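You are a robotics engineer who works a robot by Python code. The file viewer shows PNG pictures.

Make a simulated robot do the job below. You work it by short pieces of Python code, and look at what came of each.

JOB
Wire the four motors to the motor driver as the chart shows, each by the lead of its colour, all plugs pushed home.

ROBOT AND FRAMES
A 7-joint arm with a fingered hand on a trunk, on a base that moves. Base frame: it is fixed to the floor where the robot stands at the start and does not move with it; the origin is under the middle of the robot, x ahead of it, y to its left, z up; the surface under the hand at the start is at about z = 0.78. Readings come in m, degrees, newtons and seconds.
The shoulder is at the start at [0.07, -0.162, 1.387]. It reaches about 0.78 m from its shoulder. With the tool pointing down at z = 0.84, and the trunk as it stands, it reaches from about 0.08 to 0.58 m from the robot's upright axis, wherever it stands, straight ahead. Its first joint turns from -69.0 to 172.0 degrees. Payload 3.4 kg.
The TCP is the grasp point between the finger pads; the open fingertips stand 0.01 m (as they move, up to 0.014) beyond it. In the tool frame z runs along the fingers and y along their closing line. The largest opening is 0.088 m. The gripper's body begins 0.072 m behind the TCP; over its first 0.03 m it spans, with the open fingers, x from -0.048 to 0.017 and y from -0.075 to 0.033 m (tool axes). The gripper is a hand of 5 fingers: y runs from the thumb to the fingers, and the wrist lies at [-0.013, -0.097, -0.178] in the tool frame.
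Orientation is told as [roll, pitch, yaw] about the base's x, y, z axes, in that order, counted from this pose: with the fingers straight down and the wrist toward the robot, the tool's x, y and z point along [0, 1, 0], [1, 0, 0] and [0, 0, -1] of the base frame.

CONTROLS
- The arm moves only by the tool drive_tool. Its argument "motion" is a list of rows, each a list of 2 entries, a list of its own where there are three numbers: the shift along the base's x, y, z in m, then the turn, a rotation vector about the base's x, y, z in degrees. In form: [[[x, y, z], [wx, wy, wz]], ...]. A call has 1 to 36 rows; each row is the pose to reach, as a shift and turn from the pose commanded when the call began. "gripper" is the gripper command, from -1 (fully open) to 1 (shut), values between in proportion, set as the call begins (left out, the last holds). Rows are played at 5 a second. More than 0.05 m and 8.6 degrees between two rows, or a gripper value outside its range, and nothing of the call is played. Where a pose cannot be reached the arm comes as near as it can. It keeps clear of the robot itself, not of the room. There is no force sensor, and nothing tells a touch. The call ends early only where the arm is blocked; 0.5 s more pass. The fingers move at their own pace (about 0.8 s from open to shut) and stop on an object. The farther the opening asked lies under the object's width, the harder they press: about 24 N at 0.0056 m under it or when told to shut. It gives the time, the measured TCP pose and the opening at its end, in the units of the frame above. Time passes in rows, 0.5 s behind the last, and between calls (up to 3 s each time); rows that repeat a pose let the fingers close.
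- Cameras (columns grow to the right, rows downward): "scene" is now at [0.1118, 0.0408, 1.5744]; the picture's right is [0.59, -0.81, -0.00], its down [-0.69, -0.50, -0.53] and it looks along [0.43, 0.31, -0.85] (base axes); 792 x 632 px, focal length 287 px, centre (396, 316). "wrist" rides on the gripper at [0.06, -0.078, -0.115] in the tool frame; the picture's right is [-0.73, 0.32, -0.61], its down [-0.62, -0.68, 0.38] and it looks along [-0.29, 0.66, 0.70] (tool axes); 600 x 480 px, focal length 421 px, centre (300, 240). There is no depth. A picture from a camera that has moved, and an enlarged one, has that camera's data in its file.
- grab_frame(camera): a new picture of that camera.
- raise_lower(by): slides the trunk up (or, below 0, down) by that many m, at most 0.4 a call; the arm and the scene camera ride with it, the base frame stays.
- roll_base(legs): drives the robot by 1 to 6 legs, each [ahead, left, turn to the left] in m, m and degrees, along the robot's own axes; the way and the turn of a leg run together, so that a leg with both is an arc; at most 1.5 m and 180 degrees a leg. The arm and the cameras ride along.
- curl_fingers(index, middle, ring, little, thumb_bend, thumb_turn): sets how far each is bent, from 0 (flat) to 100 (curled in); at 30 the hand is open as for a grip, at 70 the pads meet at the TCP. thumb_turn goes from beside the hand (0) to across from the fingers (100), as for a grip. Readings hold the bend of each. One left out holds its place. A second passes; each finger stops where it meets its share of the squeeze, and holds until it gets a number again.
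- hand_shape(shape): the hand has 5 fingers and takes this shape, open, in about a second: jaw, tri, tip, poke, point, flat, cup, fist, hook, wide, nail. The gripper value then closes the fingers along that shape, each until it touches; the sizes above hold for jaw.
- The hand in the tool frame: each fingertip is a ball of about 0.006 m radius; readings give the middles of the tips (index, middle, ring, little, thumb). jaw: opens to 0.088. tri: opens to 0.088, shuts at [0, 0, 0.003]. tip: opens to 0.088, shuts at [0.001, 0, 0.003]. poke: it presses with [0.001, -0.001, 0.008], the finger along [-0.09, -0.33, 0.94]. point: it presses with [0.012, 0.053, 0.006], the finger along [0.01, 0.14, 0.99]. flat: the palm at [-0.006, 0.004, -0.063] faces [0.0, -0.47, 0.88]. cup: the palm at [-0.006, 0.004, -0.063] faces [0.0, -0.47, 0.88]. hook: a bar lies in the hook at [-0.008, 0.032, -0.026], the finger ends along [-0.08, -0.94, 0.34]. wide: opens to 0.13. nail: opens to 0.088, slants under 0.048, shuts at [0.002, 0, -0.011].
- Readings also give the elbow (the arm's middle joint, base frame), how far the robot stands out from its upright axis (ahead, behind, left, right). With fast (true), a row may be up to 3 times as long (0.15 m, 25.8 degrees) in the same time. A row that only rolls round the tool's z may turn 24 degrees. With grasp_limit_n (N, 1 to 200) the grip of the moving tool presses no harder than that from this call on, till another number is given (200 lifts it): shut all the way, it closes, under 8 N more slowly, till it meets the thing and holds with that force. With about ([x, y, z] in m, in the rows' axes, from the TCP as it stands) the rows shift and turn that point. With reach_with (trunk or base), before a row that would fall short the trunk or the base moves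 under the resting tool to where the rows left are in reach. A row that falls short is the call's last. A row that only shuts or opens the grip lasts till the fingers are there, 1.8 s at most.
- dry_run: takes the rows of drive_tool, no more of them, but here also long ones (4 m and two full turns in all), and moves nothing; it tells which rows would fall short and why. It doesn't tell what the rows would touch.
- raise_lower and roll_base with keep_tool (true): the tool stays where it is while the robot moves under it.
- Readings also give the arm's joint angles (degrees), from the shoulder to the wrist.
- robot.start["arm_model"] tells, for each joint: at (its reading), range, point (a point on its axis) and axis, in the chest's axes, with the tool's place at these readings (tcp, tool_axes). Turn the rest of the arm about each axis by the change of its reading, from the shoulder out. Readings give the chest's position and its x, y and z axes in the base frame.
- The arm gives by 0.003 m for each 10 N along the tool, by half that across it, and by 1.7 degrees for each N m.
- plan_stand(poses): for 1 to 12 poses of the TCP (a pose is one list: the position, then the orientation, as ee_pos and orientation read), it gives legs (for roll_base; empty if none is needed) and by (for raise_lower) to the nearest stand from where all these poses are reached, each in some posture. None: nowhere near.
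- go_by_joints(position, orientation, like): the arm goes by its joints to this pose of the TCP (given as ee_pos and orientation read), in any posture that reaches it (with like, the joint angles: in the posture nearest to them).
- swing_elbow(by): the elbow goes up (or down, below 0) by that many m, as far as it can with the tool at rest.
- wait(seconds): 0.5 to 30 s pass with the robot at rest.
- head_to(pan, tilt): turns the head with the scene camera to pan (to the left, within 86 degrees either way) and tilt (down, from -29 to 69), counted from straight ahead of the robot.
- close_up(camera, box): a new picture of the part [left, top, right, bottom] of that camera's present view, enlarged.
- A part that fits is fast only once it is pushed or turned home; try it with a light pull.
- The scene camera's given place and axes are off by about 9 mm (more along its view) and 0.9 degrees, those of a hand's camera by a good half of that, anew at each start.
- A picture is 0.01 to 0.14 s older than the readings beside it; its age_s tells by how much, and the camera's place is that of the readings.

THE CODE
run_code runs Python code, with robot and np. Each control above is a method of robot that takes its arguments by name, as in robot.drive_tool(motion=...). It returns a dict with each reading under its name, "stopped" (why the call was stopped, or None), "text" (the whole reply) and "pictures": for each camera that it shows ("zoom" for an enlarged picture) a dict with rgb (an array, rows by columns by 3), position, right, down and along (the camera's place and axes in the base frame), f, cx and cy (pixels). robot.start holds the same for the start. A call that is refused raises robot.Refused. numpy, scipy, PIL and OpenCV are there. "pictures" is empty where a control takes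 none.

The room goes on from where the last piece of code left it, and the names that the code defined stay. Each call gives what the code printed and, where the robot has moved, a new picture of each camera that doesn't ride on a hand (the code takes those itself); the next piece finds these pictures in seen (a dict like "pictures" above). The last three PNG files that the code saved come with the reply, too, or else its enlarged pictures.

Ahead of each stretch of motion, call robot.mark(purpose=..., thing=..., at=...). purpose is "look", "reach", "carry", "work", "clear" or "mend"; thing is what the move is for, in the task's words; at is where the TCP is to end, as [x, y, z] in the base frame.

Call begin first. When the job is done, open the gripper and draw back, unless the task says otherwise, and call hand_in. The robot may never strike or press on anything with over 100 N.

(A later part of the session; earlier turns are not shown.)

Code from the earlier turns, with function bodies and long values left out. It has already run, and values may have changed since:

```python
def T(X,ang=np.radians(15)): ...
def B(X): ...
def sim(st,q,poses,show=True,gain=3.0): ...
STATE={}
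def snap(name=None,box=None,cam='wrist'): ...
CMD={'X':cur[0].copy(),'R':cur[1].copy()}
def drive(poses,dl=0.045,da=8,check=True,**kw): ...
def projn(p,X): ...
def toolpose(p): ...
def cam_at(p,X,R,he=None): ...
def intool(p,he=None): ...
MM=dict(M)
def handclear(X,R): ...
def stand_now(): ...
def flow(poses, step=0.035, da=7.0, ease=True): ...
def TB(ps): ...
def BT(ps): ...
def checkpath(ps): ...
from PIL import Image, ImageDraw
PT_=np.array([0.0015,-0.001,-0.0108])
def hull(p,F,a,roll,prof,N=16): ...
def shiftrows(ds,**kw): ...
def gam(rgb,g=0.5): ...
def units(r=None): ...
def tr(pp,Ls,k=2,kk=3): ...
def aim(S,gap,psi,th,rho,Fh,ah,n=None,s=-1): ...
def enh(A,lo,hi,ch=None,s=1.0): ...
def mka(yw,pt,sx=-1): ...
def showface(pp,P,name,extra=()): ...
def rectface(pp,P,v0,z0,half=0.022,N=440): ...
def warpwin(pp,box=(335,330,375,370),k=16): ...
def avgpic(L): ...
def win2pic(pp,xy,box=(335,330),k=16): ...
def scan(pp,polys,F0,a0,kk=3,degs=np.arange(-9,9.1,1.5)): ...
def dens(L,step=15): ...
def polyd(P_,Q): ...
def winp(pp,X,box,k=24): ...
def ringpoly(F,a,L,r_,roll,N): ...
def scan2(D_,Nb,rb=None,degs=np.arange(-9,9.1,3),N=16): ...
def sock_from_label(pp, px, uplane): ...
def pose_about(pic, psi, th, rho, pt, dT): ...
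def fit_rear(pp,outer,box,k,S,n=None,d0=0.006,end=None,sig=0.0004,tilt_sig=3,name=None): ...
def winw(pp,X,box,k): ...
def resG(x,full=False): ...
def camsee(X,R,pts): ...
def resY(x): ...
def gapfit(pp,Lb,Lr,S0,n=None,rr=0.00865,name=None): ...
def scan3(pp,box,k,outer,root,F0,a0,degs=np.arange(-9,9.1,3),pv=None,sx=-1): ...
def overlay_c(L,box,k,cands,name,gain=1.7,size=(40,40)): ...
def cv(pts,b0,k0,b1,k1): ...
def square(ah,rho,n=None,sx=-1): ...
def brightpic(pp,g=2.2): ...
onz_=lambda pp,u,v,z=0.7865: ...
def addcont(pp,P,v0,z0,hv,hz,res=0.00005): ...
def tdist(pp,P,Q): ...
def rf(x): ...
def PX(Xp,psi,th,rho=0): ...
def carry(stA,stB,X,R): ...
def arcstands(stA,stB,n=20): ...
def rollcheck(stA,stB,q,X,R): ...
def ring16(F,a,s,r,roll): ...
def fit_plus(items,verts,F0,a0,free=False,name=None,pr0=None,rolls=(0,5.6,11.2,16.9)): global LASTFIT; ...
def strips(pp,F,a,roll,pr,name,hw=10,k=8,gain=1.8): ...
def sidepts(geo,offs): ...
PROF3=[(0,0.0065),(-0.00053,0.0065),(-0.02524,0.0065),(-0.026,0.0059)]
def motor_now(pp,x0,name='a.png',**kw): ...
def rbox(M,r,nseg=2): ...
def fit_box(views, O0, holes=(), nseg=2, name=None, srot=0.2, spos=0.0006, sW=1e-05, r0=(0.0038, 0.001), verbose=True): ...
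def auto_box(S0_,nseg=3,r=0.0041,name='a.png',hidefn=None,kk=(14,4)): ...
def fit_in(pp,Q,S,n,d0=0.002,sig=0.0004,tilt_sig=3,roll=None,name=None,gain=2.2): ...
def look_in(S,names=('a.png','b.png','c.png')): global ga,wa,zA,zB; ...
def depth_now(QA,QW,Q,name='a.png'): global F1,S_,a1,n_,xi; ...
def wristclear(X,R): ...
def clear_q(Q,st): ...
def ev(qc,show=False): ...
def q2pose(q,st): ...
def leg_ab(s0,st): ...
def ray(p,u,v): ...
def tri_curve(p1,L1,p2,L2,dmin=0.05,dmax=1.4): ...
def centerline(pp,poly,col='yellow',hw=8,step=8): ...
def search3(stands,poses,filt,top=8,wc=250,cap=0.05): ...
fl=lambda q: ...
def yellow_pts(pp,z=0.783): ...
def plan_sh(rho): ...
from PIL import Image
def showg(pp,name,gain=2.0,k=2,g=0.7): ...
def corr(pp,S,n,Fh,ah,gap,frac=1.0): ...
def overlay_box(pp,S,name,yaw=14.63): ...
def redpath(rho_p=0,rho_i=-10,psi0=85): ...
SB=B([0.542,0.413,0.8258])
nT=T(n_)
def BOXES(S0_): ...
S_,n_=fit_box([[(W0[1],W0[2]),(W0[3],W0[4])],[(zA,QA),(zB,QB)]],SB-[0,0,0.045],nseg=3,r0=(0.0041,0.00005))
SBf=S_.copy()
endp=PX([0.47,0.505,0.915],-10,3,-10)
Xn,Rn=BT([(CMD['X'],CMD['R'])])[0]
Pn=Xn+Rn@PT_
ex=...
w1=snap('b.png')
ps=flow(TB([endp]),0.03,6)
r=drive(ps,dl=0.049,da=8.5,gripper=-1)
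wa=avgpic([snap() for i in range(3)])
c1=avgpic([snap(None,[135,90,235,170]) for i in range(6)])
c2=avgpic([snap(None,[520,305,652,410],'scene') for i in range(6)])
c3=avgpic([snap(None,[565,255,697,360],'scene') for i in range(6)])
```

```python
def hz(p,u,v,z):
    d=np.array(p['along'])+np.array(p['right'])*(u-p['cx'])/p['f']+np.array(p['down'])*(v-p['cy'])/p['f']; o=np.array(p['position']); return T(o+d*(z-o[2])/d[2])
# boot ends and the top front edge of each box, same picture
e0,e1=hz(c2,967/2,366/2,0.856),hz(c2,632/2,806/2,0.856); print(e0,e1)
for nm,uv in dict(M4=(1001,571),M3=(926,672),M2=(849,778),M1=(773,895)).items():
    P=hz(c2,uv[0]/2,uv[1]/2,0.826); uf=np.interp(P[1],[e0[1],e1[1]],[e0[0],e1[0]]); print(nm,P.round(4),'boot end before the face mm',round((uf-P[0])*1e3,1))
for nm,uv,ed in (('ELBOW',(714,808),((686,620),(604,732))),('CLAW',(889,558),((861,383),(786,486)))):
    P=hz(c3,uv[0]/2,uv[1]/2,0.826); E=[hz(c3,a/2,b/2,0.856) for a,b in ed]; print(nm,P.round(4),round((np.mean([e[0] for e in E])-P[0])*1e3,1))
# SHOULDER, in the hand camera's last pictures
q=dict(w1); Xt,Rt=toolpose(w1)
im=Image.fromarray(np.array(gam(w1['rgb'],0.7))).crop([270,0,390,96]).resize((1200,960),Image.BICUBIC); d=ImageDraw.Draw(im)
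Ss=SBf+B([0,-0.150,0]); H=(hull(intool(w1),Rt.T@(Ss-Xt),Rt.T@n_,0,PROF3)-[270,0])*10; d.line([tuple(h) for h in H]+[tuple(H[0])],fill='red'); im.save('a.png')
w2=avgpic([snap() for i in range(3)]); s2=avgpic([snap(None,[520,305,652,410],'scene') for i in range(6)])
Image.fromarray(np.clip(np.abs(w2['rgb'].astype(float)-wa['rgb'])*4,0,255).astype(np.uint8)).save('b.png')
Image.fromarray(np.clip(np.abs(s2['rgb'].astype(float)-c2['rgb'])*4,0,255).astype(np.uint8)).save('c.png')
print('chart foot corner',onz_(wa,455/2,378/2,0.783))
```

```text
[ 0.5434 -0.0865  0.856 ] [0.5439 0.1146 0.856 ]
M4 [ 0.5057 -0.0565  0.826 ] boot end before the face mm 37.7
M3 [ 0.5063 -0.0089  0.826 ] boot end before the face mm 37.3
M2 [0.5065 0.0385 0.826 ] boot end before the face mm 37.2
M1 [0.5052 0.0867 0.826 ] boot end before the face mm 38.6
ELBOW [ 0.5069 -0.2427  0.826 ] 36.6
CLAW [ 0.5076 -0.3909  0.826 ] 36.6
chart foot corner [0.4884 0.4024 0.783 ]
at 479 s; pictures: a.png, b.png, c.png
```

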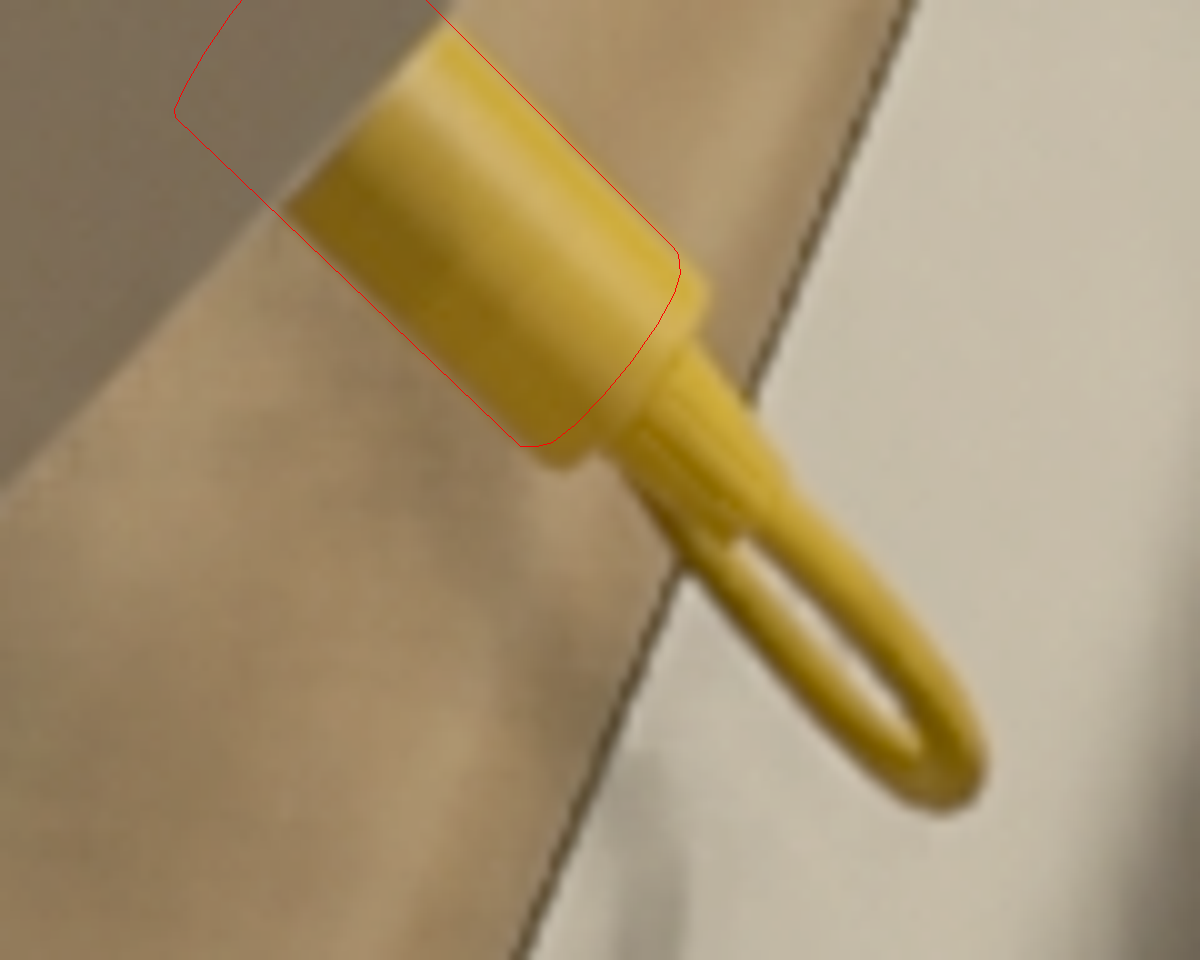

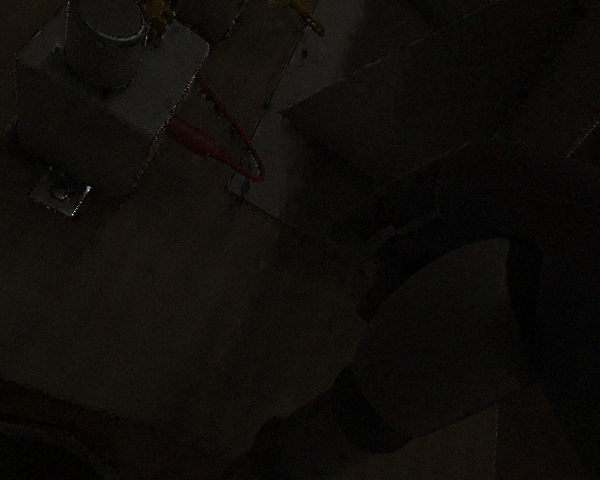

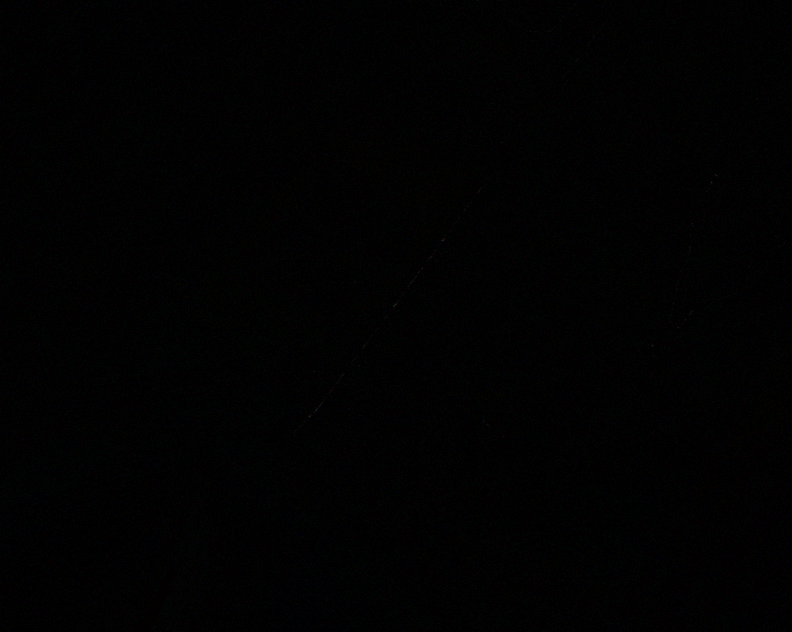

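```python
c4=avgpic([snap(None,[545,325,625,389],'scene') for i in range(10)])
Image.fromarray(np.array(gam(c4['rgb'],0.75))).resize((1584,1264),Image.BICUBIC).save('a.png'); print(c4['f'],c4['rgb'].shape)
# the picture taken while the hand was at BASE, and the one after letting go
Image.fromarray(np.array(gam(w1['rgb'],0.7))).crop([130,0,390,208]).resize((1300,1040),Image.BICUBIC).save('b.png')
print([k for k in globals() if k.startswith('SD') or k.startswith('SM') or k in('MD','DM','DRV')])
print(MM)
```

```text
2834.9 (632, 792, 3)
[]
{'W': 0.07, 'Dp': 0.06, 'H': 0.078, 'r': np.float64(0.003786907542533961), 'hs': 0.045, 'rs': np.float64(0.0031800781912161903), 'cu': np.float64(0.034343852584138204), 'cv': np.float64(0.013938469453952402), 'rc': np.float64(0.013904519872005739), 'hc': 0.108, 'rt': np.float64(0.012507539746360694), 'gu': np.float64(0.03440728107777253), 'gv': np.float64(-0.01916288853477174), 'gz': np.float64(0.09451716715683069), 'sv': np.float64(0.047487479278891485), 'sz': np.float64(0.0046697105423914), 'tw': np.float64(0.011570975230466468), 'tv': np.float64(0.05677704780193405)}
at 482 s; pictures: a.png, b.png
```

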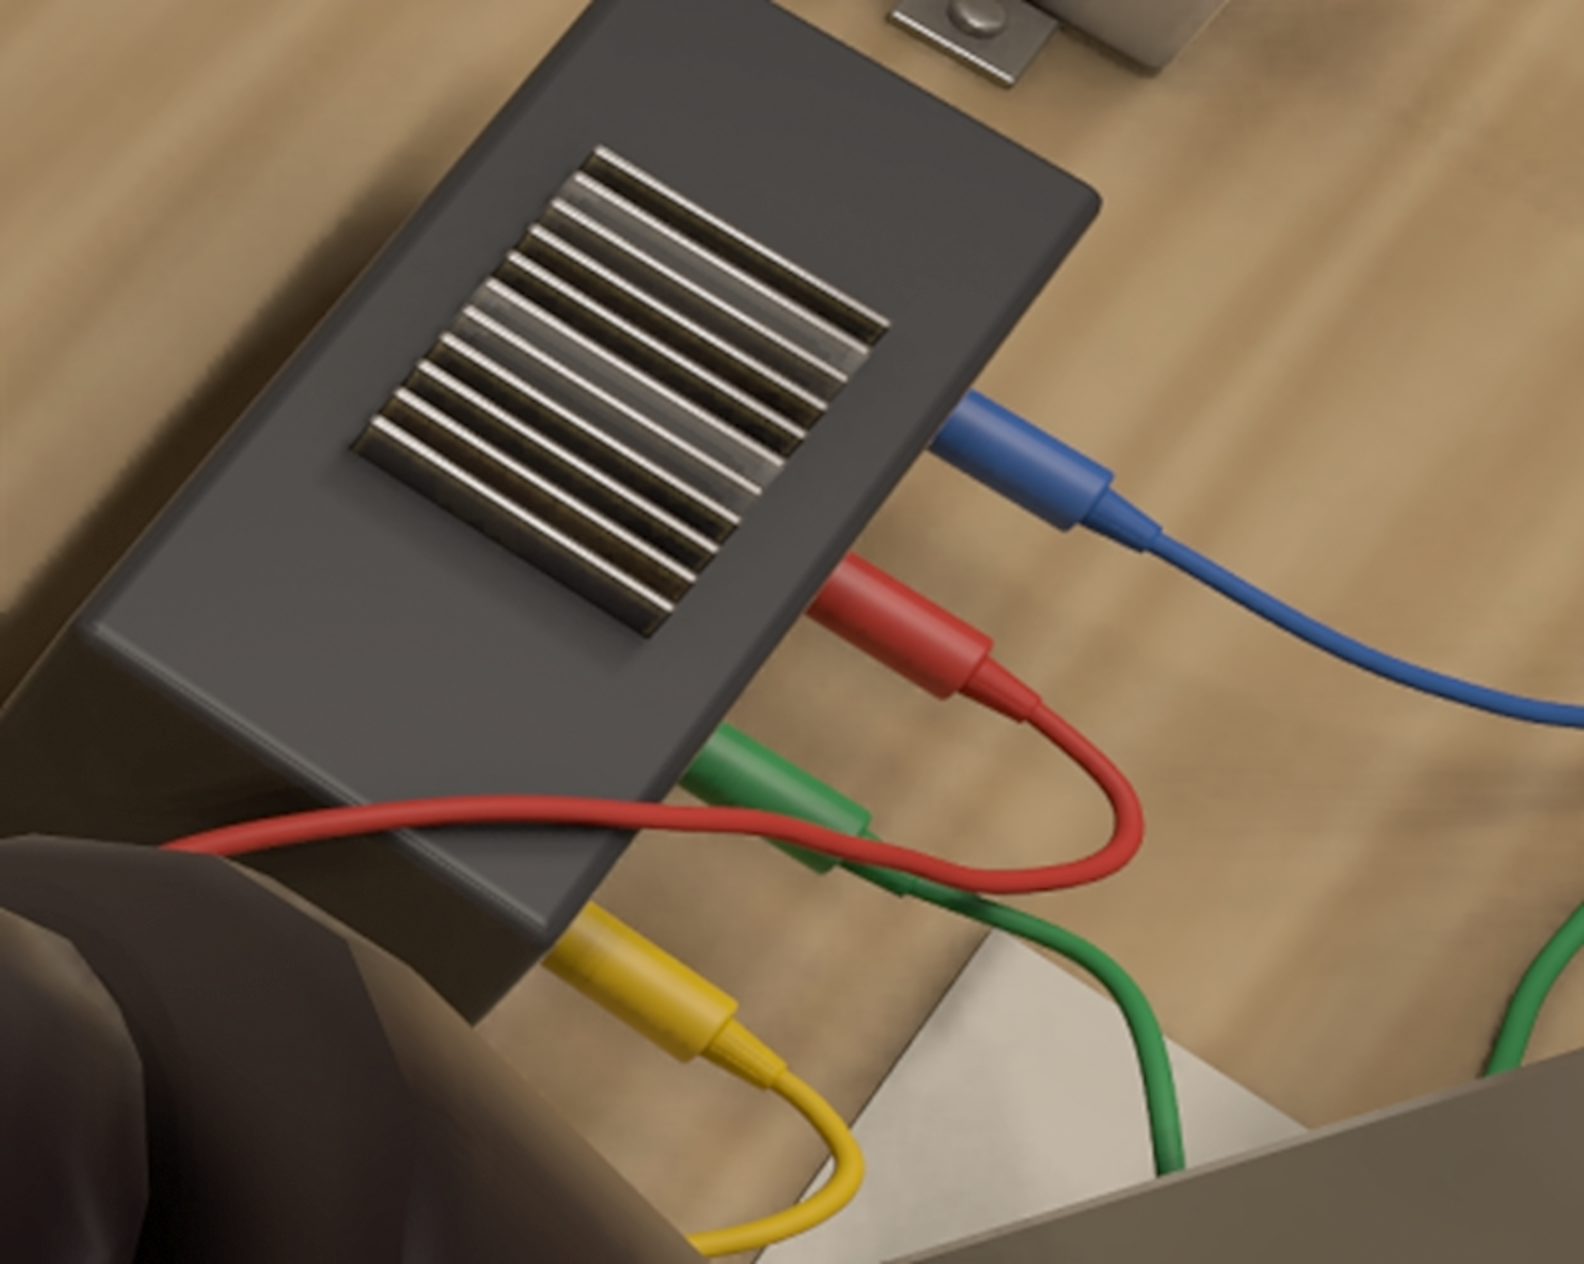

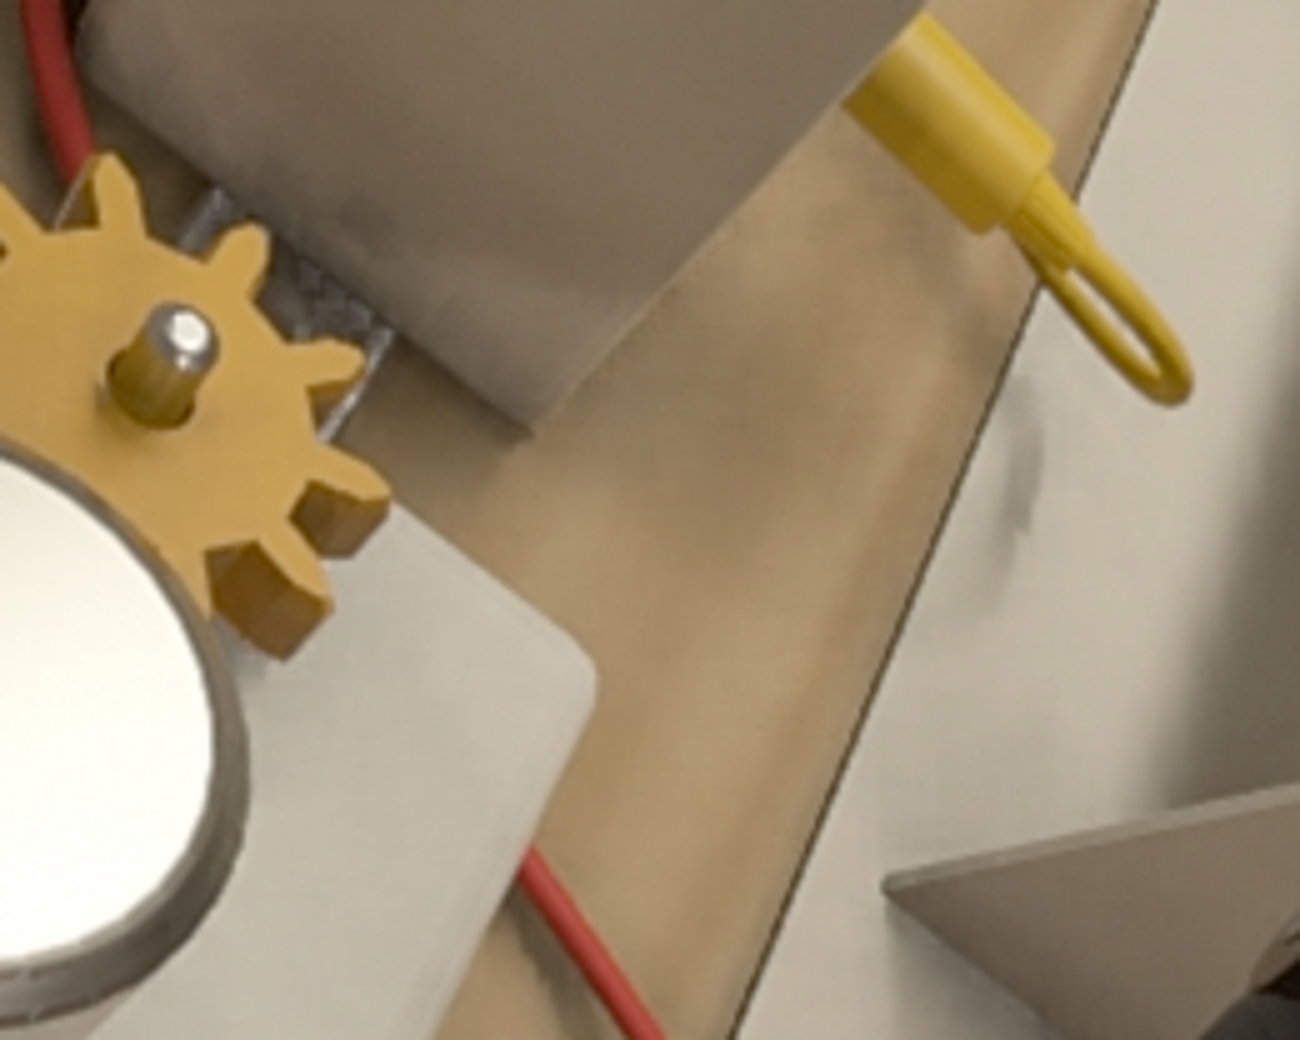

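```python
cv=lambda L:[np.array(l)/5+[130,0] for l in L]
QS=tr(w1,cv([[(100,88),(205,172)],[(400,332),(510,418)],[(700,255),(840,100)],[(76,45),(92,5)]]),k=1,kk=1)
QBs=tr(w1,[[(30,52),(82,16)],[(212,103),(244,127)],[(249,142),(238,164)],[(232,178),(207,230)],[(190,268),(170,303)],[(160,312),(108,327)],[(92,326),(60,313)]],k=1,kk=2)
Sb_,nb_=fit_box([[(w1,QBs)]],SB-[0,0,0.045],nseg=3,r0=(0.0041,0.00005))
Ss_,ns_=fit_box([[(w1,QS)]],Sb_+B([-0.0009,-0.150,0])-[0,0,0.045],nseg=3,r0=(0.0041,0.00005),name='b.png')
Xt,Rt=toolpose(w1)
im=Image.fromarray(np.array(gam(w1['rgb'],0.7))).crop([270,0,390,96]).resize((1200,960),Image.BICUBIC); d=ImageDraw.Draw(im)
for S__,col in ((Sb_+B([-0.0009,-0.150,0]),'red'),(Ss_,'blue')):
    H=(hull(intool(w1),Rt.T@(S__-Xt),Rt.T@nb_,0,PROF3)-[270,0])*10; d.line([tuple(h) for h in H]+[tuple(H[0])],fill=col)
im.save('a.png')
```

```text
cost 5.9 socket [0.542  0.4129 0.8269] yaw 14.68 r 4.10 dims [0. 0. 0.] cam turn [-0.02  0.04  0.01] []
cost 2.7 socket [0.5414 0.2628 0.8264] yaw 14.60 r 4.10 dims [-0.  0.  0.] cam turn [-0.01  0.    0.04] []
at 482 s; pictures: b.png, a.png
```

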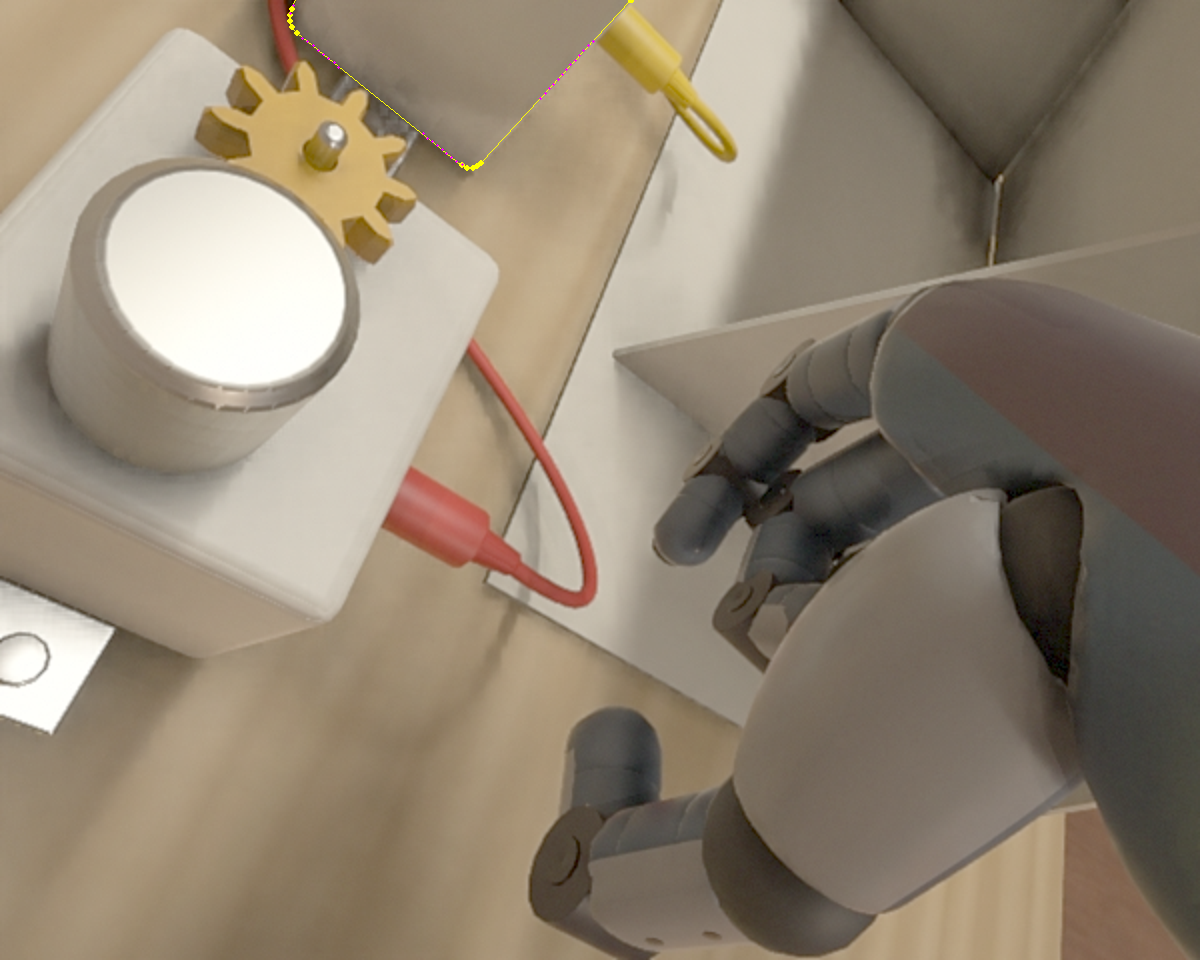

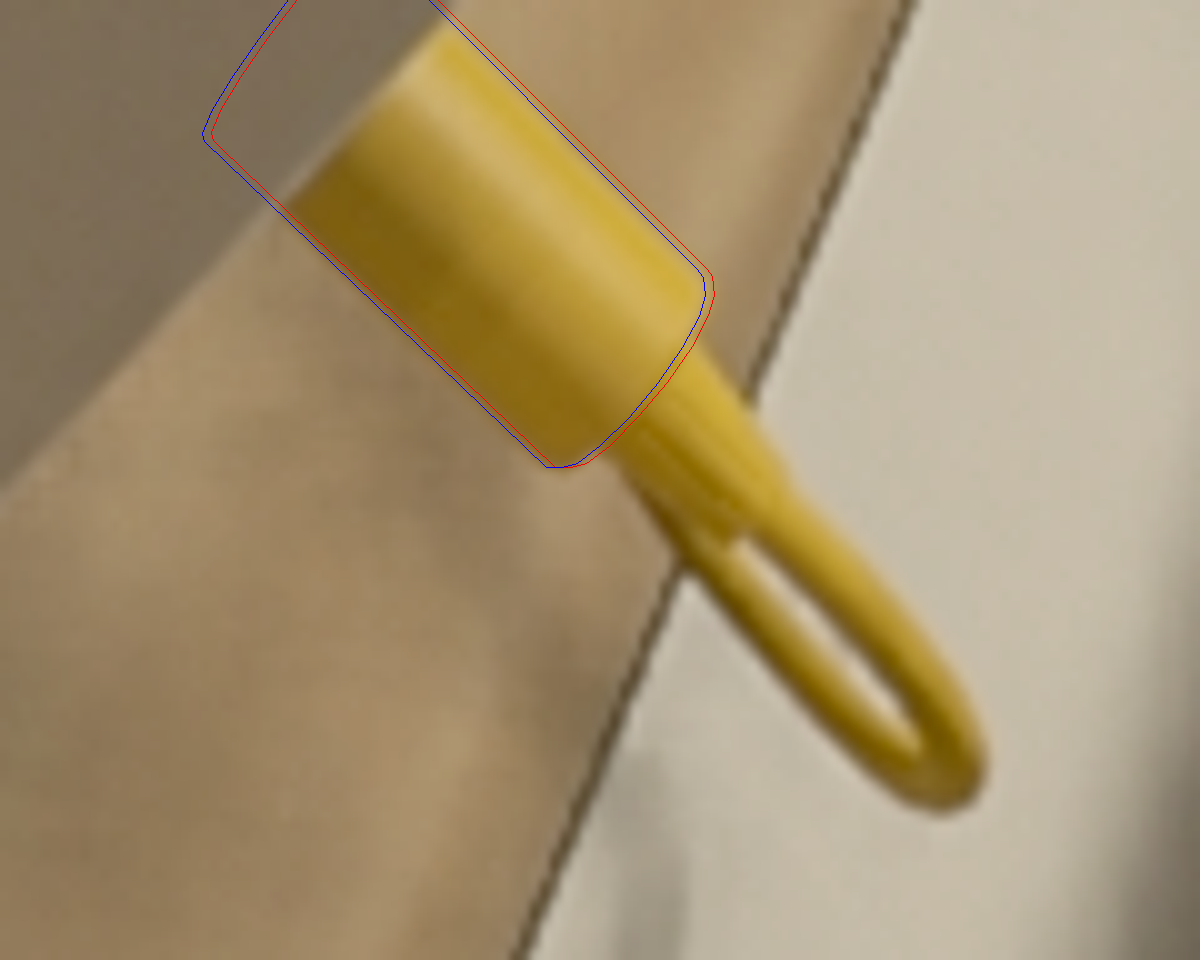

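Request:
hand_in()

```text
Handed in.
```

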